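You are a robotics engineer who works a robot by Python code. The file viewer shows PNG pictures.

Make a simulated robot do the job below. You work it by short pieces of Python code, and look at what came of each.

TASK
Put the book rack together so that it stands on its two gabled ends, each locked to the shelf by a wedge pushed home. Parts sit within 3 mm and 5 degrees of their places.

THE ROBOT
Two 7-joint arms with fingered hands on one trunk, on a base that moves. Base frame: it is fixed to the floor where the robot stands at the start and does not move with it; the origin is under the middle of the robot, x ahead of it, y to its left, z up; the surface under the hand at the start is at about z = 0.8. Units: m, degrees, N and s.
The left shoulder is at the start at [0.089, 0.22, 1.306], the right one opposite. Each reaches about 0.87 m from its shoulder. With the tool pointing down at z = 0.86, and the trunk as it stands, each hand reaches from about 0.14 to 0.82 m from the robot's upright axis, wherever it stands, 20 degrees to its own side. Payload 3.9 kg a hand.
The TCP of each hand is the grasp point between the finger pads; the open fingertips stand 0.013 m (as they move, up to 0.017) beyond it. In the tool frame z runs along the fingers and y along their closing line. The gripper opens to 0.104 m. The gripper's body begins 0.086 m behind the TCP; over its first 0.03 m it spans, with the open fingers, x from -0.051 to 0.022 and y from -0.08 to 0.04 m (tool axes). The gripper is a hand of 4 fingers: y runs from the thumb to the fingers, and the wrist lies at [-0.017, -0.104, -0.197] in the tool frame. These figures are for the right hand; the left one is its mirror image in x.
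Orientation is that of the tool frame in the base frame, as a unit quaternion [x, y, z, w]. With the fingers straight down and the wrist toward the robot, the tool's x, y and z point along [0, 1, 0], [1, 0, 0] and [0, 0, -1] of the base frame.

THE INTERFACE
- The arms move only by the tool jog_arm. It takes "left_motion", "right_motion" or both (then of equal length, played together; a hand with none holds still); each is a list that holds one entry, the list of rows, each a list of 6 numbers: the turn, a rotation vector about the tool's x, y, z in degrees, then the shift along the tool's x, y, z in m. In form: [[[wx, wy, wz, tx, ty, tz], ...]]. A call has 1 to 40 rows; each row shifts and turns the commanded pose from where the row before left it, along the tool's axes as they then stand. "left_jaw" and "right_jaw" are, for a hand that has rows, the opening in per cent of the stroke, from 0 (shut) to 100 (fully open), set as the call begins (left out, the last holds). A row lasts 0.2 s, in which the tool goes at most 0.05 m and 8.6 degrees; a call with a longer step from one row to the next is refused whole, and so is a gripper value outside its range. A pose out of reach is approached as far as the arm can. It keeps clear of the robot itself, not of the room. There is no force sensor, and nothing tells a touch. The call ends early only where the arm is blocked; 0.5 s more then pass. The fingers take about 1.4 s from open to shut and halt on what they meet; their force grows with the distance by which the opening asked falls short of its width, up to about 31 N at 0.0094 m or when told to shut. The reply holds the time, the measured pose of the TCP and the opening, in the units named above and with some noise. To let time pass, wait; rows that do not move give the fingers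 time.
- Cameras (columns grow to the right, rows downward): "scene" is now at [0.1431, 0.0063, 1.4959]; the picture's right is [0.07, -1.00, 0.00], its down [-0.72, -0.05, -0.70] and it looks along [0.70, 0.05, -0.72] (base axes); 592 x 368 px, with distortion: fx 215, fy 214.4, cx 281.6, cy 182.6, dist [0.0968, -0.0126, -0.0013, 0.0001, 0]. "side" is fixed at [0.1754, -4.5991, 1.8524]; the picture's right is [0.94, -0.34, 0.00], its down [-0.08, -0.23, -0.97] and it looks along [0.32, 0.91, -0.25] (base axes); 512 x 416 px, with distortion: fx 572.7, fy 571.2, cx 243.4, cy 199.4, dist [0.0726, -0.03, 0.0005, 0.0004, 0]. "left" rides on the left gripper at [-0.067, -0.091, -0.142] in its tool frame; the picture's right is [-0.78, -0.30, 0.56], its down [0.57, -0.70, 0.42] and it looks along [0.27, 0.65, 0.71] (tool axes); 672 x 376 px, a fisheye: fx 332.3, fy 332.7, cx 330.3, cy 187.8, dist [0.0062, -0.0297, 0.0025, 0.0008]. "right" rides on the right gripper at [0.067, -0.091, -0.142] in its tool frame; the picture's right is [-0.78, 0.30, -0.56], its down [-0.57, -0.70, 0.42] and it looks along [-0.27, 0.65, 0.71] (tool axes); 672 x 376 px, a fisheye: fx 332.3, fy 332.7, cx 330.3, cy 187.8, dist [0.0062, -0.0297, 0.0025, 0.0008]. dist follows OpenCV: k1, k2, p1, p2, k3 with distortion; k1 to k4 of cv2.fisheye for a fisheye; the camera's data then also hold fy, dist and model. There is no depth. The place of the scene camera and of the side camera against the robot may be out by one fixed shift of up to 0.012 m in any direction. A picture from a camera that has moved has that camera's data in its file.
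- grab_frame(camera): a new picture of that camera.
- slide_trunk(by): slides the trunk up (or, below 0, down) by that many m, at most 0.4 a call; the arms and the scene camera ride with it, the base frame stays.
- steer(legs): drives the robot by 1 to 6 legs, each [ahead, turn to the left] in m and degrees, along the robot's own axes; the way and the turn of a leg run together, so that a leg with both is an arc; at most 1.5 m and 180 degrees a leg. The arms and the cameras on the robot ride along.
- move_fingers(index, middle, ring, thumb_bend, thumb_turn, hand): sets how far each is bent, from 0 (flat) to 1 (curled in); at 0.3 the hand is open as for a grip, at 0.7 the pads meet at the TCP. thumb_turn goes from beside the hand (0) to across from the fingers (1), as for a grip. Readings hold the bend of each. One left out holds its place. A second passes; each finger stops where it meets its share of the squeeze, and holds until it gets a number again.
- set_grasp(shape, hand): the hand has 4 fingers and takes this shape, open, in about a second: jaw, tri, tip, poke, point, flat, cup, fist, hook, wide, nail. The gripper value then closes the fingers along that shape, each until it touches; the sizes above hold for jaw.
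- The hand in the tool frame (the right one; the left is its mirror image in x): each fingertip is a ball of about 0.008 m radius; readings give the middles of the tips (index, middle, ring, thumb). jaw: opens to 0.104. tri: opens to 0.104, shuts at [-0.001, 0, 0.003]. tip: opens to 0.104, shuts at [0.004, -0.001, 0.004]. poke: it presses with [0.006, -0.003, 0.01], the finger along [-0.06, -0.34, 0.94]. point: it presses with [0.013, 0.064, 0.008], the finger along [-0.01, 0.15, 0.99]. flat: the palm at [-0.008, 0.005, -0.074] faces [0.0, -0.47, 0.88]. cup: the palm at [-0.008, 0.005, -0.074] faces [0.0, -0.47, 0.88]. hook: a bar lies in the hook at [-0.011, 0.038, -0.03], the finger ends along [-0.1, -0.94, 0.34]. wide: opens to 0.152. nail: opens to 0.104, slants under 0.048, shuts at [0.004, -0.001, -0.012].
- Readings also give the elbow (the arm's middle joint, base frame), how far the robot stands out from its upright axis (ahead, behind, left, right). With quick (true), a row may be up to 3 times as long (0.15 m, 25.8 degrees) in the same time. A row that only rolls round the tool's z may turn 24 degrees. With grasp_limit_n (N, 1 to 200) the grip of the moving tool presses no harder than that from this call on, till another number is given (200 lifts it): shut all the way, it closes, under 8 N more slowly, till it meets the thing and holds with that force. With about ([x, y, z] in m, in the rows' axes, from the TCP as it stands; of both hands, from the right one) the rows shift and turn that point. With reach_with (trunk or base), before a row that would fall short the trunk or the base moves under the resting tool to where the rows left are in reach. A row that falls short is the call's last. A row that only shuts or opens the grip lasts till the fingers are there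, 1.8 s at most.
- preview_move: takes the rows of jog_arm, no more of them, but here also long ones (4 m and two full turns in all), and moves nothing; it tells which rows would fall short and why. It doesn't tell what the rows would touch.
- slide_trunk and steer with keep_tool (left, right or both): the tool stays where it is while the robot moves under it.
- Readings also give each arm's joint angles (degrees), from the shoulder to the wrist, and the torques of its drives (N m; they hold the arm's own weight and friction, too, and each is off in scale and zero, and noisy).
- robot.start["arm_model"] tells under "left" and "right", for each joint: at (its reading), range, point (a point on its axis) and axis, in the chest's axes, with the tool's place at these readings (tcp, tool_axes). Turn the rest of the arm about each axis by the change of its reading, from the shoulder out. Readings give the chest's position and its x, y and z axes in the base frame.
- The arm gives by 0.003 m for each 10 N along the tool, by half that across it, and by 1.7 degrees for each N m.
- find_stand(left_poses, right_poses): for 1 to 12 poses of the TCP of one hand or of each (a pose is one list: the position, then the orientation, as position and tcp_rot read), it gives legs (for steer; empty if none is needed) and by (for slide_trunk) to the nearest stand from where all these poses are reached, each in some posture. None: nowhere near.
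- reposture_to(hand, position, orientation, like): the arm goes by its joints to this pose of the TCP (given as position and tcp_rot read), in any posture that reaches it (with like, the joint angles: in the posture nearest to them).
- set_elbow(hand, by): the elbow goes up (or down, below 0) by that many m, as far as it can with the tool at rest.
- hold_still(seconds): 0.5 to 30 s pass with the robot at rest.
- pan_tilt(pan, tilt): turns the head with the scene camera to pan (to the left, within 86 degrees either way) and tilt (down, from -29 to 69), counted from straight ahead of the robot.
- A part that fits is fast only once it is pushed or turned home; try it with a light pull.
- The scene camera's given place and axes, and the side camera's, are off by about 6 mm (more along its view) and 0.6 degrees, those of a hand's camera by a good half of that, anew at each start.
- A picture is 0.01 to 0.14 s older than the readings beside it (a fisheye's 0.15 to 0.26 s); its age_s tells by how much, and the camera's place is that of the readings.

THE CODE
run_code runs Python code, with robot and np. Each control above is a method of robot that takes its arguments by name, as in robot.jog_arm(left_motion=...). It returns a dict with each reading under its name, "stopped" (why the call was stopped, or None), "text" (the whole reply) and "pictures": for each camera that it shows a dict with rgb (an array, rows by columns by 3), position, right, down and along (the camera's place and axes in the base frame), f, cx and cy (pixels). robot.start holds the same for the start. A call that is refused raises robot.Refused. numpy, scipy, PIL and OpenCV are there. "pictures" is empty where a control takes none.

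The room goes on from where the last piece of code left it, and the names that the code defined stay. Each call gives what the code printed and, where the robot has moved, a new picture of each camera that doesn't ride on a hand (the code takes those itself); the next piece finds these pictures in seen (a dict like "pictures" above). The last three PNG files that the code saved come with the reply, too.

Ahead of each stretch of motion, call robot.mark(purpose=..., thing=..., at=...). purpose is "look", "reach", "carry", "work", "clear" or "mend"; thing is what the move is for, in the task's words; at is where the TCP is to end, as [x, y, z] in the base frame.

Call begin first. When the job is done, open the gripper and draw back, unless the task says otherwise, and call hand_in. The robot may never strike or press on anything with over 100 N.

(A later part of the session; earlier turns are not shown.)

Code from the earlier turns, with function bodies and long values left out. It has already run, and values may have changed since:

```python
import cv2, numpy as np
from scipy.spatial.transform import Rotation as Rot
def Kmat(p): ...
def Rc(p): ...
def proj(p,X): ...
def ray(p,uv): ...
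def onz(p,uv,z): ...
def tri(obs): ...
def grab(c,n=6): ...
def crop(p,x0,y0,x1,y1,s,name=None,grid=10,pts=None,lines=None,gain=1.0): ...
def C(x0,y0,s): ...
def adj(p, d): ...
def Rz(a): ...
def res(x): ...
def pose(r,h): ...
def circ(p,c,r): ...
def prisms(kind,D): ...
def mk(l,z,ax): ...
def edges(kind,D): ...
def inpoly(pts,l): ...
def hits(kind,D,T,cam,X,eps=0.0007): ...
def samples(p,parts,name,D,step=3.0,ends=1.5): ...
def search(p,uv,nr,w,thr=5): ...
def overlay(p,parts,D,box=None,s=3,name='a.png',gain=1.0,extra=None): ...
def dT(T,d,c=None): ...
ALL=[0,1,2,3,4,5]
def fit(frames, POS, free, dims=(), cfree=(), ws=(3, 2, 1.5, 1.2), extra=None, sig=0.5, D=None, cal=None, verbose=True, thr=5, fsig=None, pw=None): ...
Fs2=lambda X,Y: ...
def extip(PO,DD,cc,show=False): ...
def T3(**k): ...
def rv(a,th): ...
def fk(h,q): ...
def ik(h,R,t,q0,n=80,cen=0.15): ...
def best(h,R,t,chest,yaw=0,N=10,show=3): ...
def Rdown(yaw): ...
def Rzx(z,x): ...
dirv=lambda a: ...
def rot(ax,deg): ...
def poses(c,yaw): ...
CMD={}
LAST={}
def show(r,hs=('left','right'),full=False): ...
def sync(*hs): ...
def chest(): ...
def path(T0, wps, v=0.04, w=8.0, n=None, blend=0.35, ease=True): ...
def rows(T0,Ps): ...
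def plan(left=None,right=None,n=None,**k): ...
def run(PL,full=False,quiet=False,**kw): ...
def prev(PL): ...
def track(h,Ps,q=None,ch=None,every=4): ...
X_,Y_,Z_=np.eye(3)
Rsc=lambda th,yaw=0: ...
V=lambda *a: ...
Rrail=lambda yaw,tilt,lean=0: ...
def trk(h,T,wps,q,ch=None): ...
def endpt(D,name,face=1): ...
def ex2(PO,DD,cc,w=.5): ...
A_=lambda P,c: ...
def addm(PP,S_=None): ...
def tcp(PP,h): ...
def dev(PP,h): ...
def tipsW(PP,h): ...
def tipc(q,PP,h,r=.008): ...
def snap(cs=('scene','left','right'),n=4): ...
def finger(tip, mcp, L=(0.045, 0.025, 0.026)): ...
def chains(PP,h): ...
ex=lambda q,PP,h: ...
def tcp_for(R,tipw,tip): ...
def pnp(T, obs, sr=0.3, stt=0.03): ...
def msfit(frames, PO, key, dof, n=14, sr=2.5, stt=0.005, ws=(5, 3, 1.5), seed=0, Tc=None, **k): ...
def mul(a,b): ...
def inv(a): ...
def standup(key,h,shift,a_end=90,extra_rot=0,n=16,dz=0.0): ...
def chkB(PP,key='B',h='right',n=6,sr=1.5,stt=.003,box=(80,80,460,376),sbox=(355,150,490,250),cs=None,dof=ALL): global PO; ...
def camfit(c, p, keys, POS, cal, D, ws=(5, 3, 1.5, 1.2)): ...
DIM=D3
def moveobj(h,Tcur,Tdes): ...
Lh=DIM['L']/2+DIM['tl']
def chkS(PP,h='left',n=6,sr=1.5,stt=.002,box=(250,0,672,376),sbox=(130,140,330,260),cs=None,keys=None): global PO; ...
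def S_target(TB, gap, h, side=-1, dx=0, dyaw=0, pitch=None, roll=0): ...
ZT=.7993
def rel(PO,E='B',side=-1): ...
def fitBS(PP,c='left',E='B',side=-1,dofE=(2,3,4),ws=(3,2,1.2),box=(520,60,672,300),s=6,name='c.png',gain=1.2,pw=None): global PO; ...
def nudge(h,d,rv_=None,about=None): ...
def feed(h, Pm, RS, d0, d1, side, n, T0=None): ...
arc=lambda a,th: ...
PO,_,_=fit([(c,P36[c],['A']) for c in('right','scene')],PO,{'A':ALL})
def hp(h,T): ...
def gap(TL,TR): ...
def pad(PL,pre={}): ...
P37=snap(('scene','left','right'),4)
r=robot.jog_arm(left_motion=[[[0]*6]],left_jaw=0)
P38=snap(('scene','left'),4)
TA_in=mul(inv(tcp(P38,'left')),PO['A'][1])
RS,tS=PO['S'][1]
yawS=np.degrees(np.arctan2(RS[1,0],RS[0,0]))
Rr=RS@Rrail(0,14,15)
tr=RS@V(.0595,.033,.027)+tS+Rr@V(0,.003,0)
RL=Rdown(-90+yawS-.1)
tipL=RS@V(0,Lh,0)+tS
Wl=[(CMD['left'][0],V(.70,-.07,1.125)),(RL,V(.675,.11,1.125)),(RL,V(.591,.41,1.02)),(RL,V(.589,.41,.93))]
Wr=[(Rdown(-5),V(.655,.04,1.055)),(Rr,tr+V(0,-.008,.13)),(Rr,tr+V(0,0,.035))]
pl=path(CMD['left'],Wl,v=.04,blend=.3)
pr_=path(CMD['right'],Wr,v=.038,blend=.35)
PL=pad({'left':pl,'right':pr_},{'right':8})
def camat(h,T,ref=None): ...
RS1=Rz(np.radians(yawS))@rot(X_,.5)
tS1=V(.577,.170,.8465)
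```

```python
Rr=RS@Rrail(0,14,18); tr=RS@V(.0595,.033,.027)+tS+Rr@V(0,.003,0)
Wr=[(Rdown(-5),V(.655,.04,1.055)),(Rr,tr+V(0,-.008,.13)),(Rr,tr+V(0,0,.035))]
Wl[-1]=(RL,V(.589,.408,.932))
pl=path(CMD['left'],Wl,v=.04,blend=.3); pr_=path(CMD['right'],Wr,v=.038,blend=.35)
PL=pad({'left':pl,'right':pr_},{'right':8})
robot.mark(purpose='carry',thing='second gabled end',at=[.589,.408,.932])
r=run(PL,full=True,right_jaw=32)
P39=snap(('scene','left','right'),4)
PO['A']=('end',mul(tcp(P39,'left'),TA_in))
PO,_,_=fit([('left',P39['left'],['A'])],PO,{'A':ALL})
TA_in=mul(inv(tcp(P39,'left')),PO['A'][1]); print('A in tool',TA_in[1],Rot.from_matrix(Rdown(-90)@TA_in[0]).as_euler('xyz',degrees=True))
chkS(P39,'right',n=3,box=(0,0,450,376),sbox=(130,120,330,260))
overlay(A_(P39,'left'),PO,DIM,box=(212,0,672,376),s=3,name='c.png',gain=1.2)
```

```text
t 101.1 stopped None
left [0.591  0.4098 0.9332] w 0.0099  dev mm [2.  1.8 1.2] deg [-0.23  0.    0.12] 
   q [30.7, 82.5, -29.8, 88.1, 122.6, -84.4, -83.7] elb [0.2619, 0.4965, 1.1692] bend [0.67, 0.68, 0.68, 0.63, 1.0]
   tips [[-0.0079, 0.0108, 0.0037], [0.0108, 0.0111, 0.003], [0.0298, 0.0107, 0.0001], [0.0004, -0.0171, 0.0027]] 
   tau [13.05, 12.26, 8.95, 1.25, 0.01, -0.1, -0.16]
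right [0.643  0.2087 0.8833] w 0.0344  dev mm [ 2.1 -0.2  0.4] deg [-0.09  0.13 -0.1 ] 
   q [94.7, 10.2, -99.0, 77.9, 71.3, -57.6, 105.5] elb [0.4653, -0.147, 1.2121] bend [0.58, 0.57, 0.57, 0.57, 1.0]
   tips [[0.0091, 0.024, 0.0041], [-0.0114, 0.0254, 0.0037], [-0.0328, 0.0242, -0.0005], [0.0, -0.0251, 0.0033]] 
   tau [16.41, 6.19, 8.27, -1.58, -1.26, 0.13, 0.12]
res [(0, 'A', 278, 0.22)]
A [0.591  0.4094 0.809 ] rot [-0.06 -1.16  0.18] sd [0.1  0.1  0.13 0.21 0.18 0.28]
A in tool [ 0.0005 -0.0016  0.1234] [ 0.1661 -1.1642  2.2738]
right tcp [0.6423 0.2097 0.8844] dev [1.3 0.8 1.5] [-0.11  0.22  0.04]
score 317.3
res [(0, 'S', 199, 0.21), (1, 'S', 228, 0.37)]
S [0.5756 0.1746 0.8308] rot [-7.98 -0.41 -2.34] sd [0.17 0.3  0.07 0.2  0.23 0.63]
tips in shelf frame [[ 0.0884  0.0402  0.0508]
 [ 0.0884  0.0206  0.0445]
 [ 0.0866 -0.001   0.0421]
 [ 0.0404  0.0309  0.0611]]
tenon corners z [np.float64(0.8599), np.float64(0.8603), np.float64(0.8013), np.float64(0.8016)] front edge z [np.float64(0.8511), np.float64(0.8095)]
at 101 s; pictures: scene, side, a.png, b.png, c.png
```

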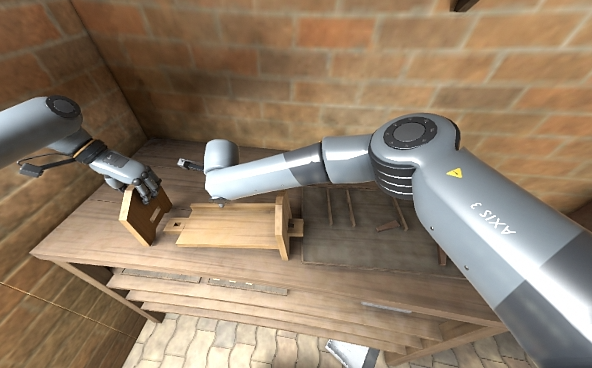

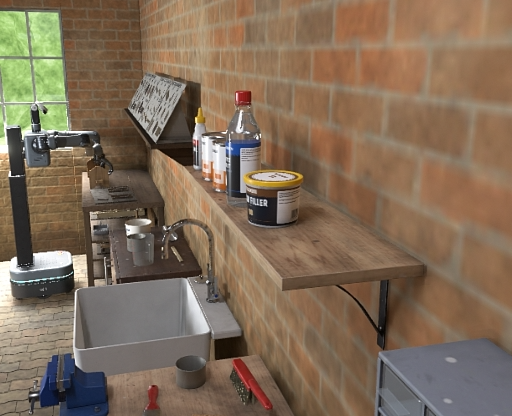

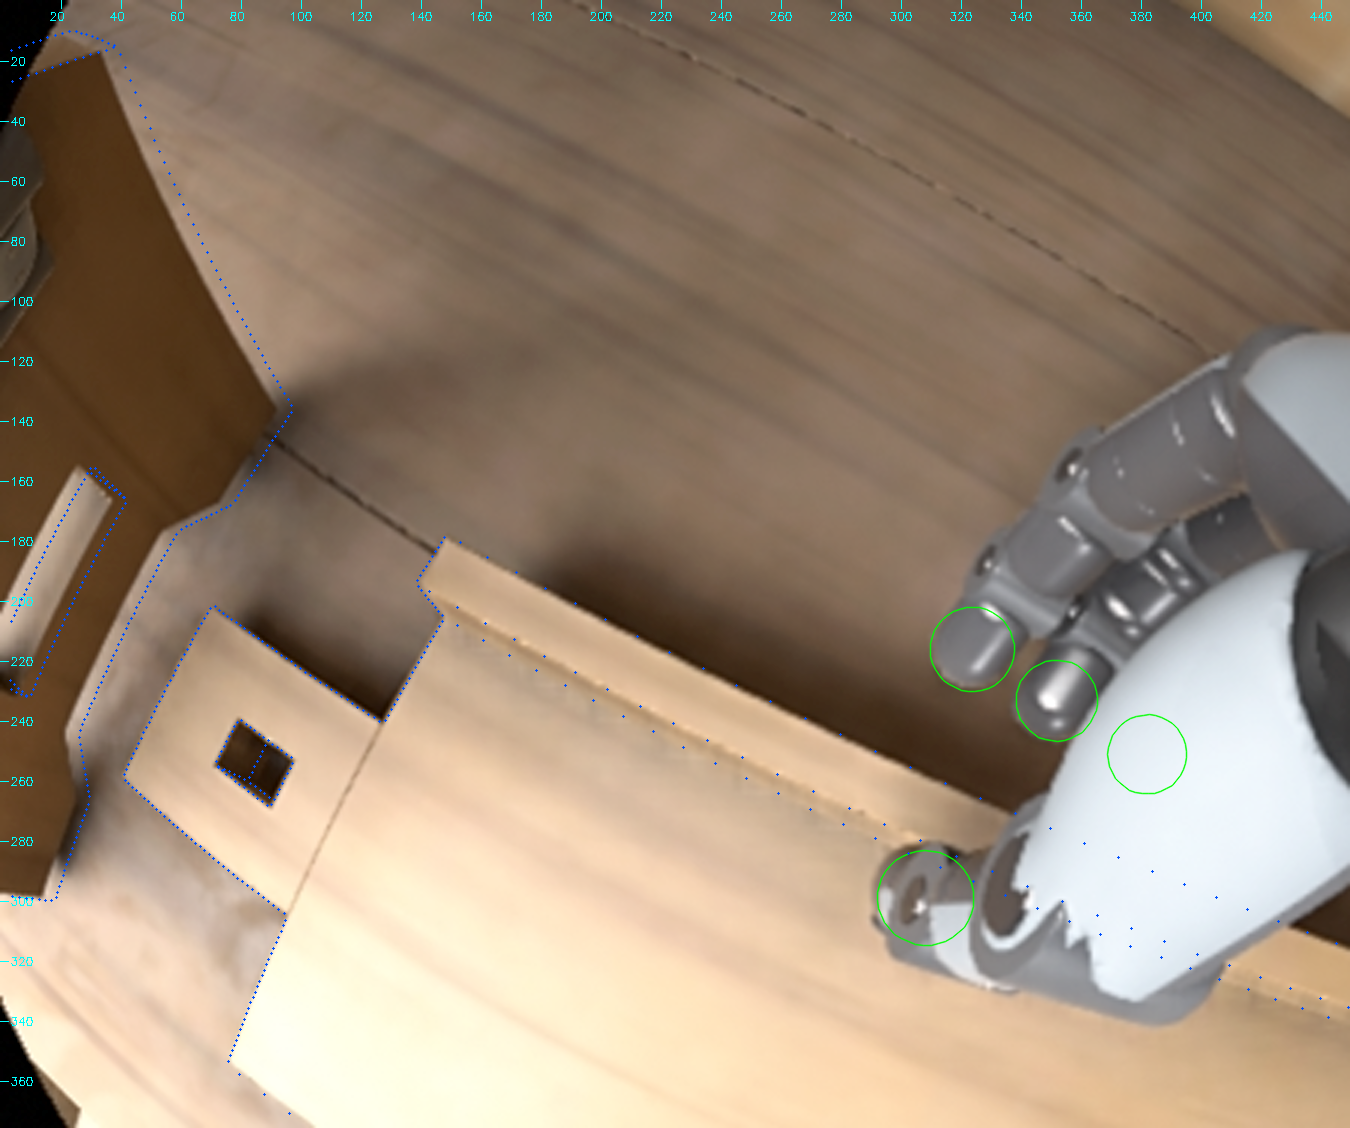

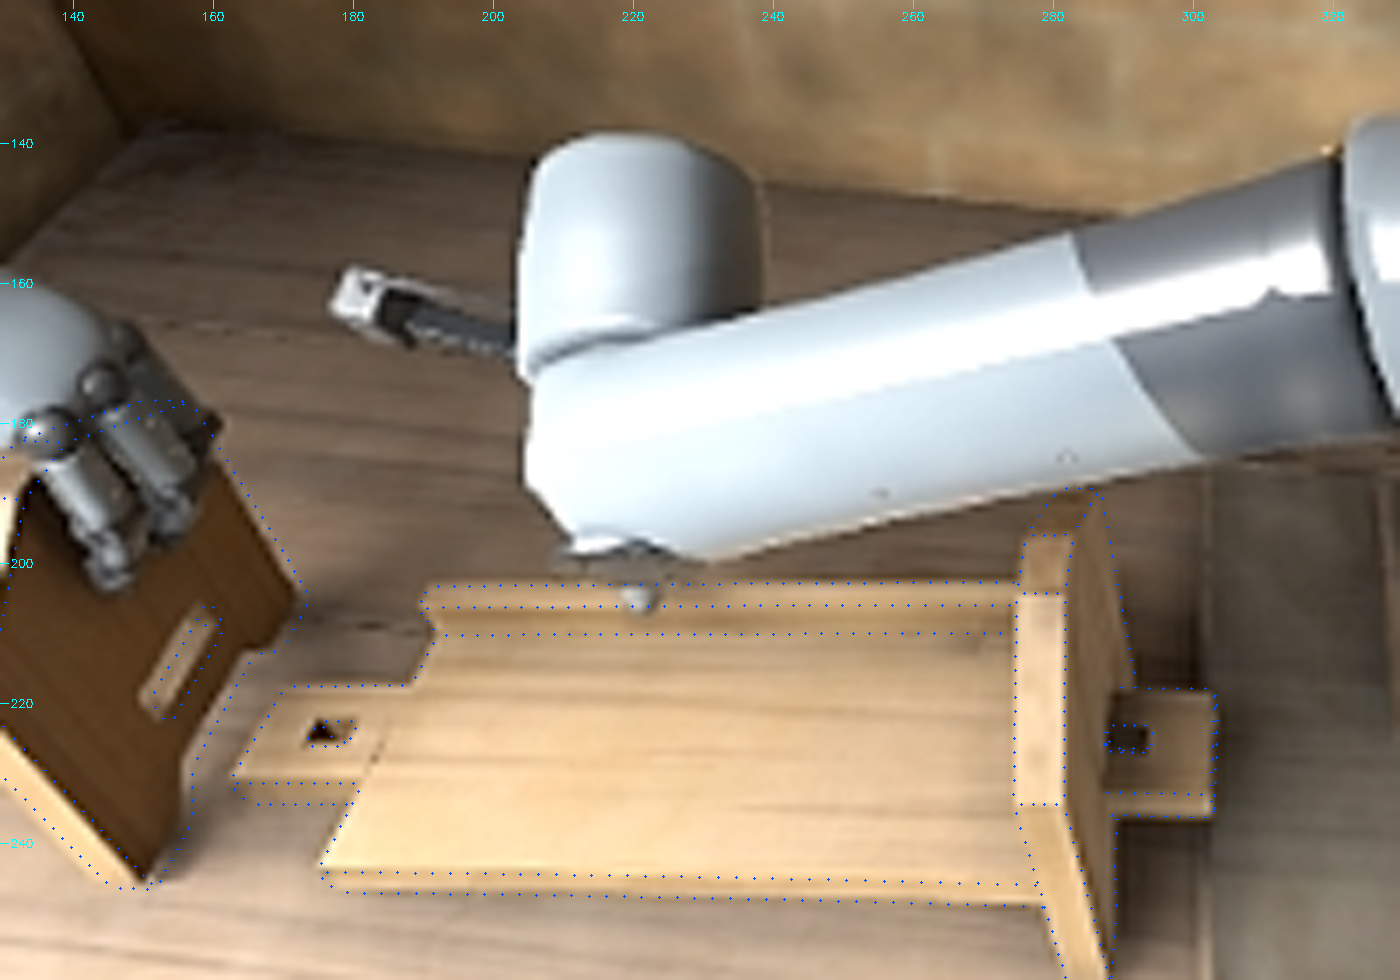

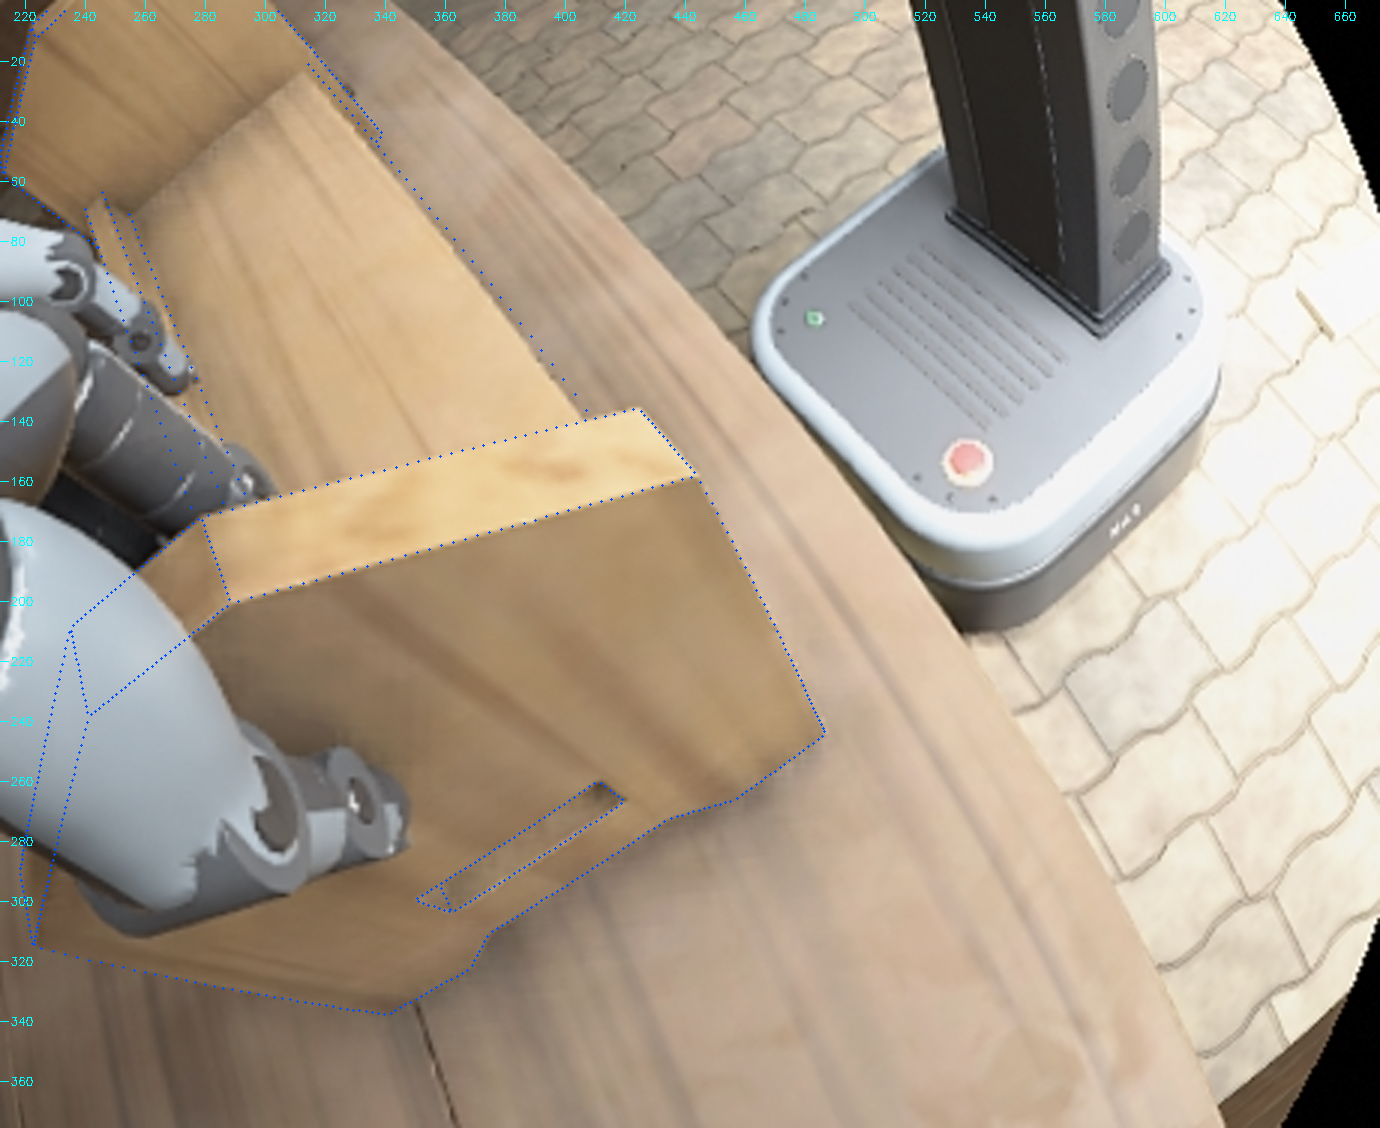

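```python
PO2,_,_=fit([('right',P39['right'],['A','S'])],PO,{'A':ALL,'S':ALL},ws=(6,4,2,1.2)); rel(PO2,'A',1)
RS,tS=PO['S'][1]
TAc=mul(CMD['left'],TA_in)
TAd=(Rz(np.radians(-2.4)),V(.5885,.404,.806))
TL=mul(TAd,inv(TA_in)); print(TL[1]-CMD['left'][1])
robot.mark(purpose='reach',thing='shelf',at=list(CMD['right'][1]+V(-.0015,0,-.031)))
PL=plan(left=[TL],right=[nudge('right',V(-.0015,-.002,-.031))],n=4)
r=run(PL)
P40=snap(('scene','left','right'),4)
chkS(P40,'right',n=2,box=(0,0,450,376),sbox=(130,120,330,260),cs=('right',))
```

```text
res [(0, 'A', 164, 0.09), (0, 'S', 211, 0.12)]
A [0.5888 0.4143 0.8085] rot [ 0.15 -0.91  0.34] sd [0.31 0.23 0.23 0.19 0.34 0.6 ]
S [0.5763 0.1753 0.8263] rot [-7.17 -0.09 -2.14] sd [0.15 0.29 0.06 0.15 0.21 0.4 ]
tip: dx -4.8  gap(lo-,lo+,hi-,hi+) [19.4 21.5 17.2 19.4] floor [-53.  -53.7] roof [54.7 55.5] rel rot [-7.35  0.81 -2.48]
[ 0.0014 -0.0053 -0.0026]
t 102.2 stopped None
left [0.5922 0.4031 0.9289] w 0.0099  dev mm [ 1.8  0.4 -0.5] deg [ 0.15 -0.25 -0.03] 
   q [32.6, 80.4, -30.7, 86.9, 121.3, -87.1, -84.3] elb [0.2709, 0.4951, 1.165] bend [0.67, 0.68, 0.68, 0.63, 1.0]
right [0.642  0.2061 0.8512] w 0.0344  dev mm [ 2.6 -0.8 -0.7] deg [-0.09  0.13 -0.1 ] 
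   q [91.5, 8.5, -101.0, 75.8, 68.3, -55.6, 106.6] elb [0.4646, -0.147, 1.1923] bend [0.58, 0.57, 0.57, 0.57, 1.0]
right tcp [0.6417 0.2059 0.8513] dev [ 2.3 -1.  -0.6] [ 0.01  0.26 -0.02]
score 188.1
res [(0, 'S', 226, 0.13)]
S [0.5771 0.1735 0.824 ] rot [-7.01  0.11 -2.14] sd [0.13 0.23 0.05 0.14 0.19 0.36]
tips in shelf frame [[ 0.0863  0.0411  0.0244]
 [ 0.0862  0.0214  0.0184]
 [ 0.0843 -0.0002  0.0163]
 [ 0.0382  0.0323  0.0345]]
tenon corners z [np.float64(0.8499), np.float64(0.8498), np.float64(0.7983), np.float64(0.7982)] front edge z [np.float64(0.8425), np.float64(0.8059)]
at 102 s; pictures: scene, side, a.png, b.png
```

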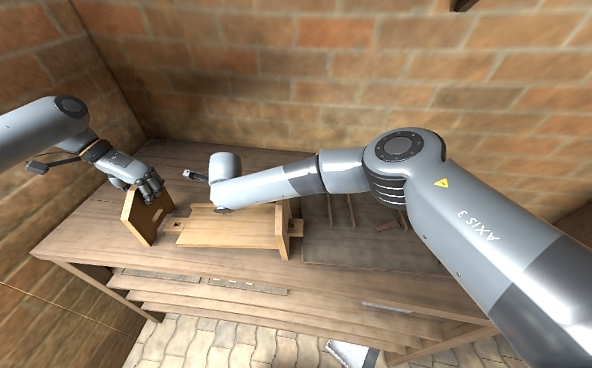

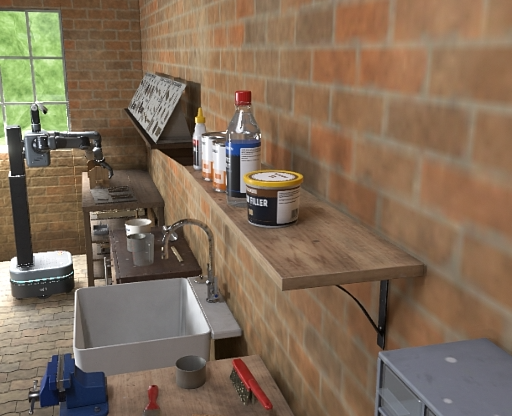

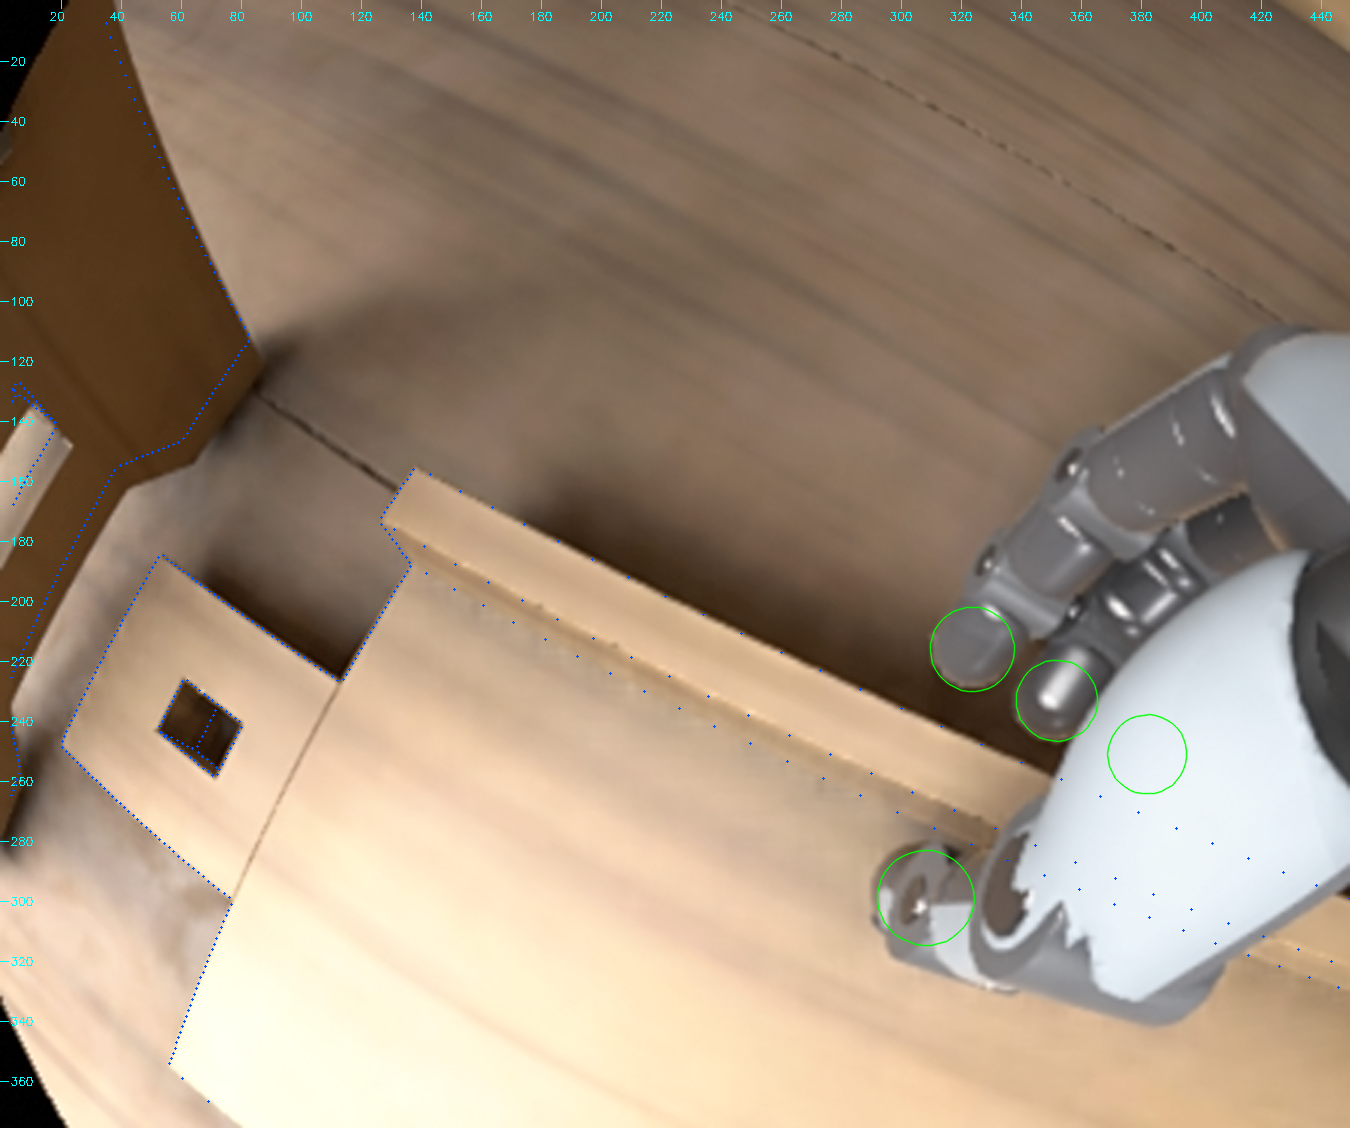

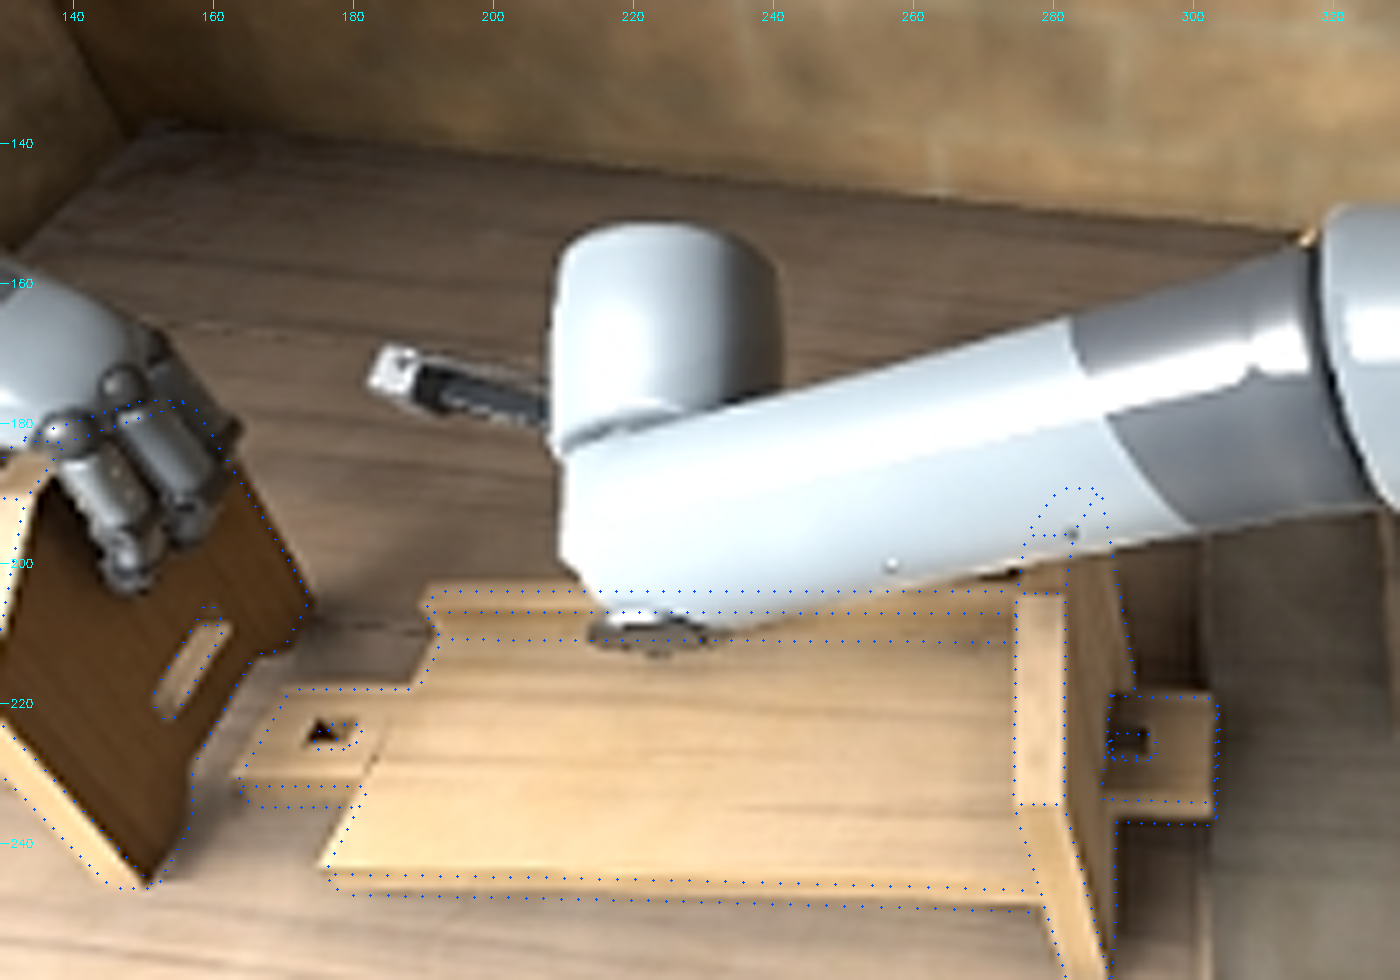

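```python
run(plan(right=[nudge('right',V(0,0,-.0045))],n=1),quiet=True)
r=robot.jog_arm(right_motion=[[[0]*6]],right_jaw=0); show(r,['right'],True)
P41=snap(('scene','left','right'),4)
chkS(P41,'right',n=2,box=(0,0,450,376),sbox=(130,120,330,260),cs=('right',))
TS_in=mul(inv(tcp(P41,'right')),PO['S'][1])
```

```text
t 104.3 stopped None
right [0.6429 0.2066 0.8482] w 0.0065  dev mm [ 3.5 -0.3  0.8] deg [-0.09  0.13 -0.1 ] 
   q [91.1, 8.1, -101.2, 75.2, 68.2, -55.4, 106.5] elb [0.4621, -0.1455, 1.1908] bend [0.69, 0.68, 0.68, 0.66, 1.0]
   tips [[0.008, 0.0078, 0.0041], [-0.0108, 0.0105, 0.0043], [-0.0302, 0.0114, 0.0003], [0.0006, -0.0181, 0.004]] 
   tau [14.63, 4.25, 6.84, -1.33, -0.92, 0.0, 0.06]
right tcp [0.6428 0.2066 0.8484] dev [ 3.3 -0.3  1. ] [-0.03  0.24 -0.12]
score 184.5
res [(0, 'S', 223, 0.12)]
S [0.5783 0.1747 0.8244] rot [-6.88  0.18 -2.21] sd [0.16 0.23 0.06 0.16 0.19 0.51]
tips in shelf frame [[0.0703 0.0401 0.0248]
 [0.0714 0.0222 0.0185]
 [0.0717 0.0025 0.0163]
 [0.0446 0.0331 0.0291]]
tenon corners z [np.float64(0.8498), np.float64(0.8496), np.float64(0.7991), np.float64(0.7989)] front edge z [np.float64(0.8425), np.float64(0.8066)]
at 104 s; pictures: scene, side, a.png, b.png
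```

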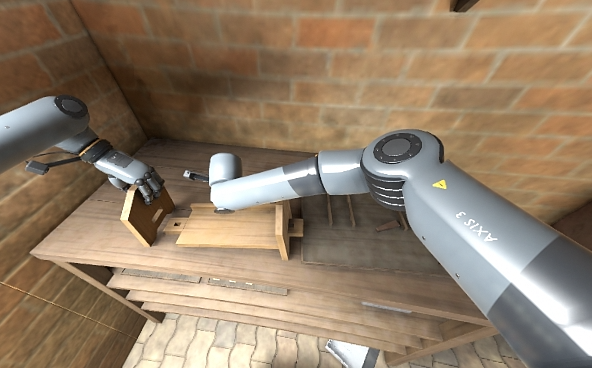

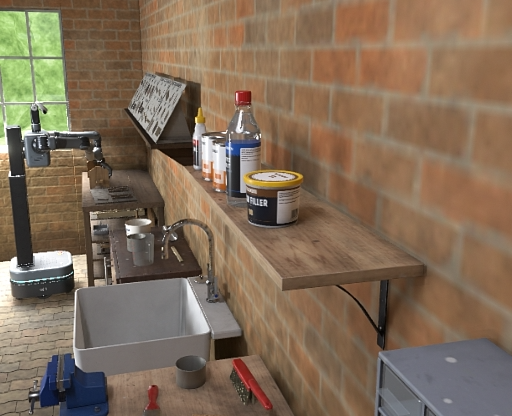

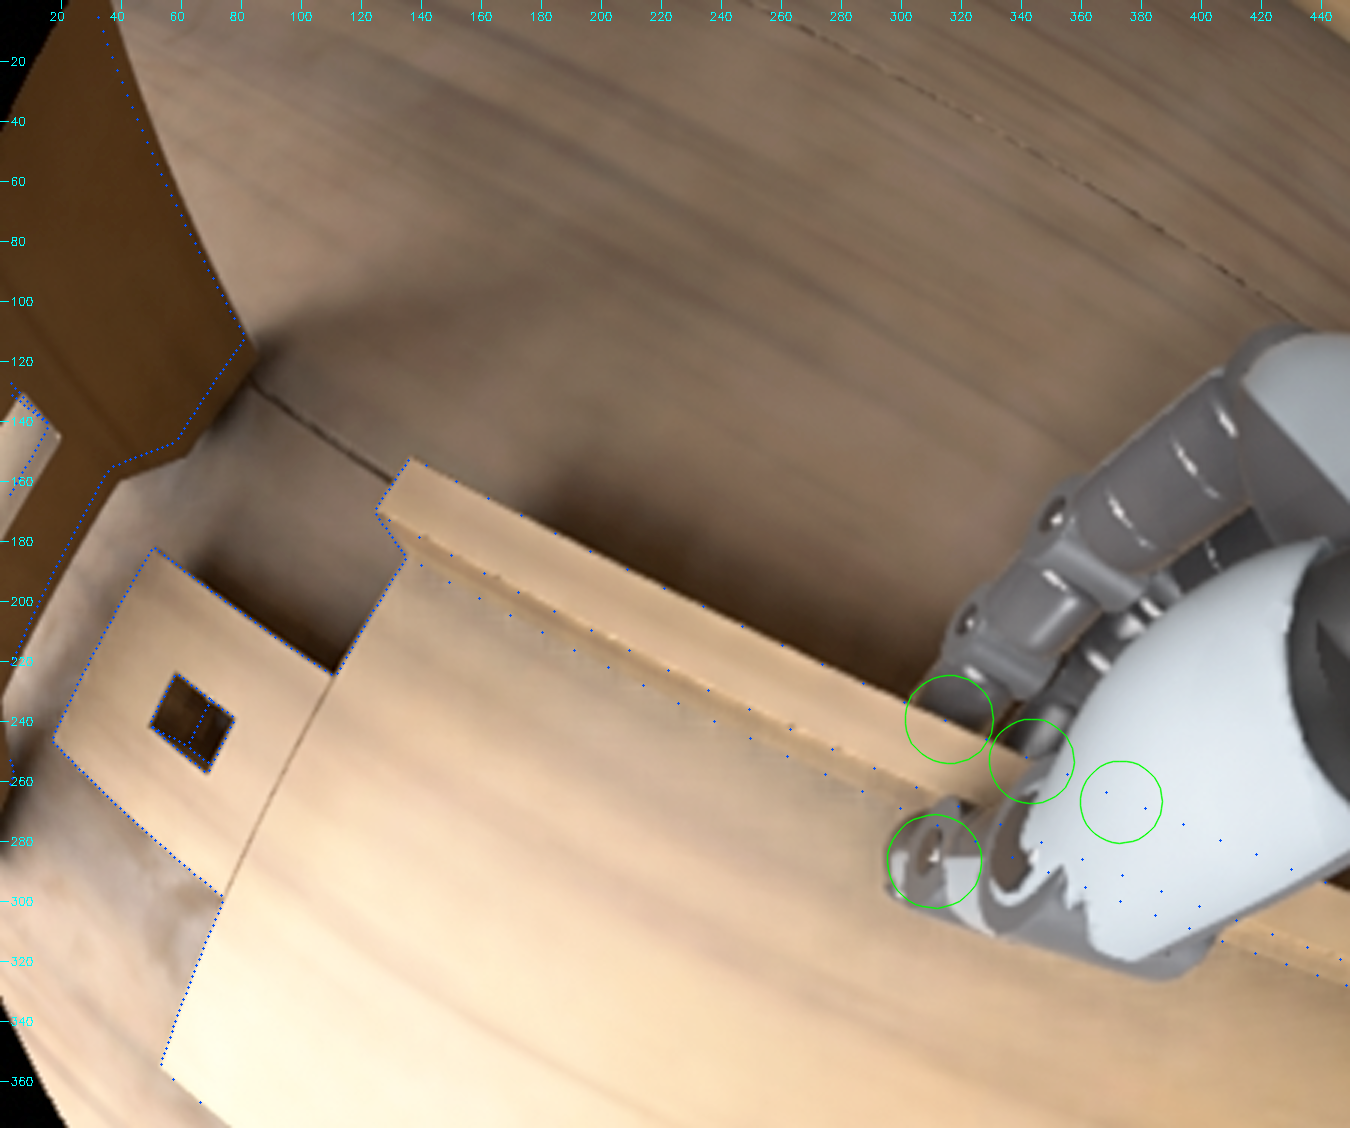

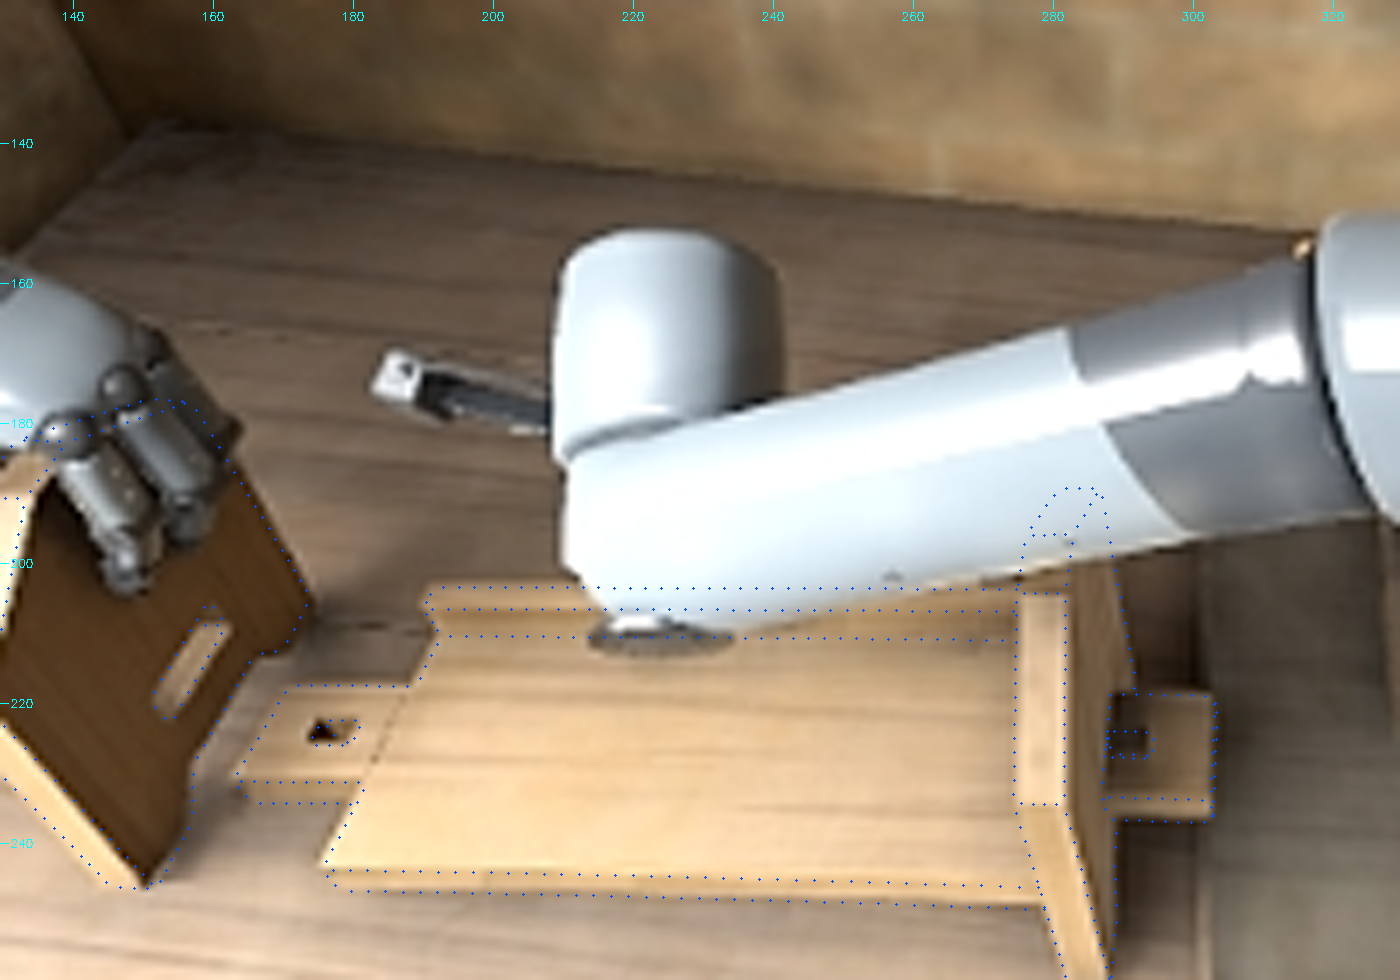

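```python
ux=Rz(np.radians(-2.2))@X_
piv=V(.572,.0195,ZT)
def arc(T0,piv,ax,deg,n,extra=V(0,0,0)):
    sp=np.ones(n); sp[[0,-1]]=.5; out=[]
    for u in np.cumsum(sp)/sp.sum():
        G=rot(ax,deg*u); out.append((G@T0[0],piv+G@(T0[1]-piv)+extra*u))
    return out
pr_=arc(CMD['right'],piv,ux,8.1,5,V(0,0,.001))
robot.mark(purpose='carry',thing='shelf',at=list(pr_[-1][1]))
r=run({'right':pr_},full=True)
P42=snap(('scene','left','right'),6)
PO['S']=('shelf',mul(tcp(P42,'right'),TS_in))
G=rot(ux,8.); PO['B']=('end',(G@PO['B'][1][0],piv+G@(PO['B'][1][1]-piv)))
PO['A']=('end',mul(tcp(P42,'left'),TA_in))
PO,_,_=fit([('left',P42['left'],['A'])],PO,{'A':ALL})
TA_in=mul(inv(tcp(P42,'left')),PO['A'][1]); print('A in tool',TA_in[1],Rot.from_matrix(Rdown(-90)@TA_in[0]).as_euler('xyz',degrees=True))
chkS(P42,'right',n=4,box=(0,0,450,376),sbox=(130,120,330,270),cs=('right',))
```

```text
t 106.4 stopped None
right [0.6424 0.1985 0.8742] w 0.0044  dev mm [ 3.3  0.3 -0.4] deg [-0.23  0.04 -0.18] 
   q [91.8, 17.2, -100.9, 85.9, 63.2, -49.2, 113.4] elb [0.4706, -0.186, 1.2068] bend [0.7, 0.68, 0.69, 0.66, 1.0]
   tips [[0.0066, 0.0083, 0.0024], [-0.0108, 0.0105, 0.0043], [-0.0297, 0.0119, -0.001], [-0.0003, -0.0139, 0.0029]] 
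   tau [17.67, 6.33, 10.48, -1.24, -1.22, 0.32, 0.23]
res [(0, 'A', 273, 0.2)]
A [0.5921 0.4036 0.8063] rot [-0.11 -0.13 -2.25] sd [0.11 0.1  0.14 0.2  0.2  0.28]
A in tool [ 0.0007 -0.0014  0.1233] [ 0.0946 -1.2338  2.346 ]
right tcp [0.6421 0.1986 0.8742] dev [ 3.   0.4 -0.4] [-0.26  0.05 -0.27]
score 187.9
res [(0, 'S', 223, 0.12)]
S [0.579  0.17   0.8445] rot [ 0.81 -0.66 -2.44] sd [0.21 0.24 0.08 0.22 0.28 0.79]
tips in shelf frame [[0.0701 0.0387 0.0263]
 [0.0704 0.0227 0.0188]
 [0.0715 0.0031 0.0178]
 [0.048  0.0324 0.0294]]
tenon corners z [np.float64(0.8412), np.float64(0.8417), np.float64(0.8472), np.float64(0.8477)] front edge z [np.float64(0.8416), np.float64(0.8458)]
at 106 s; pictures: scene, side, a.png, b.png
```

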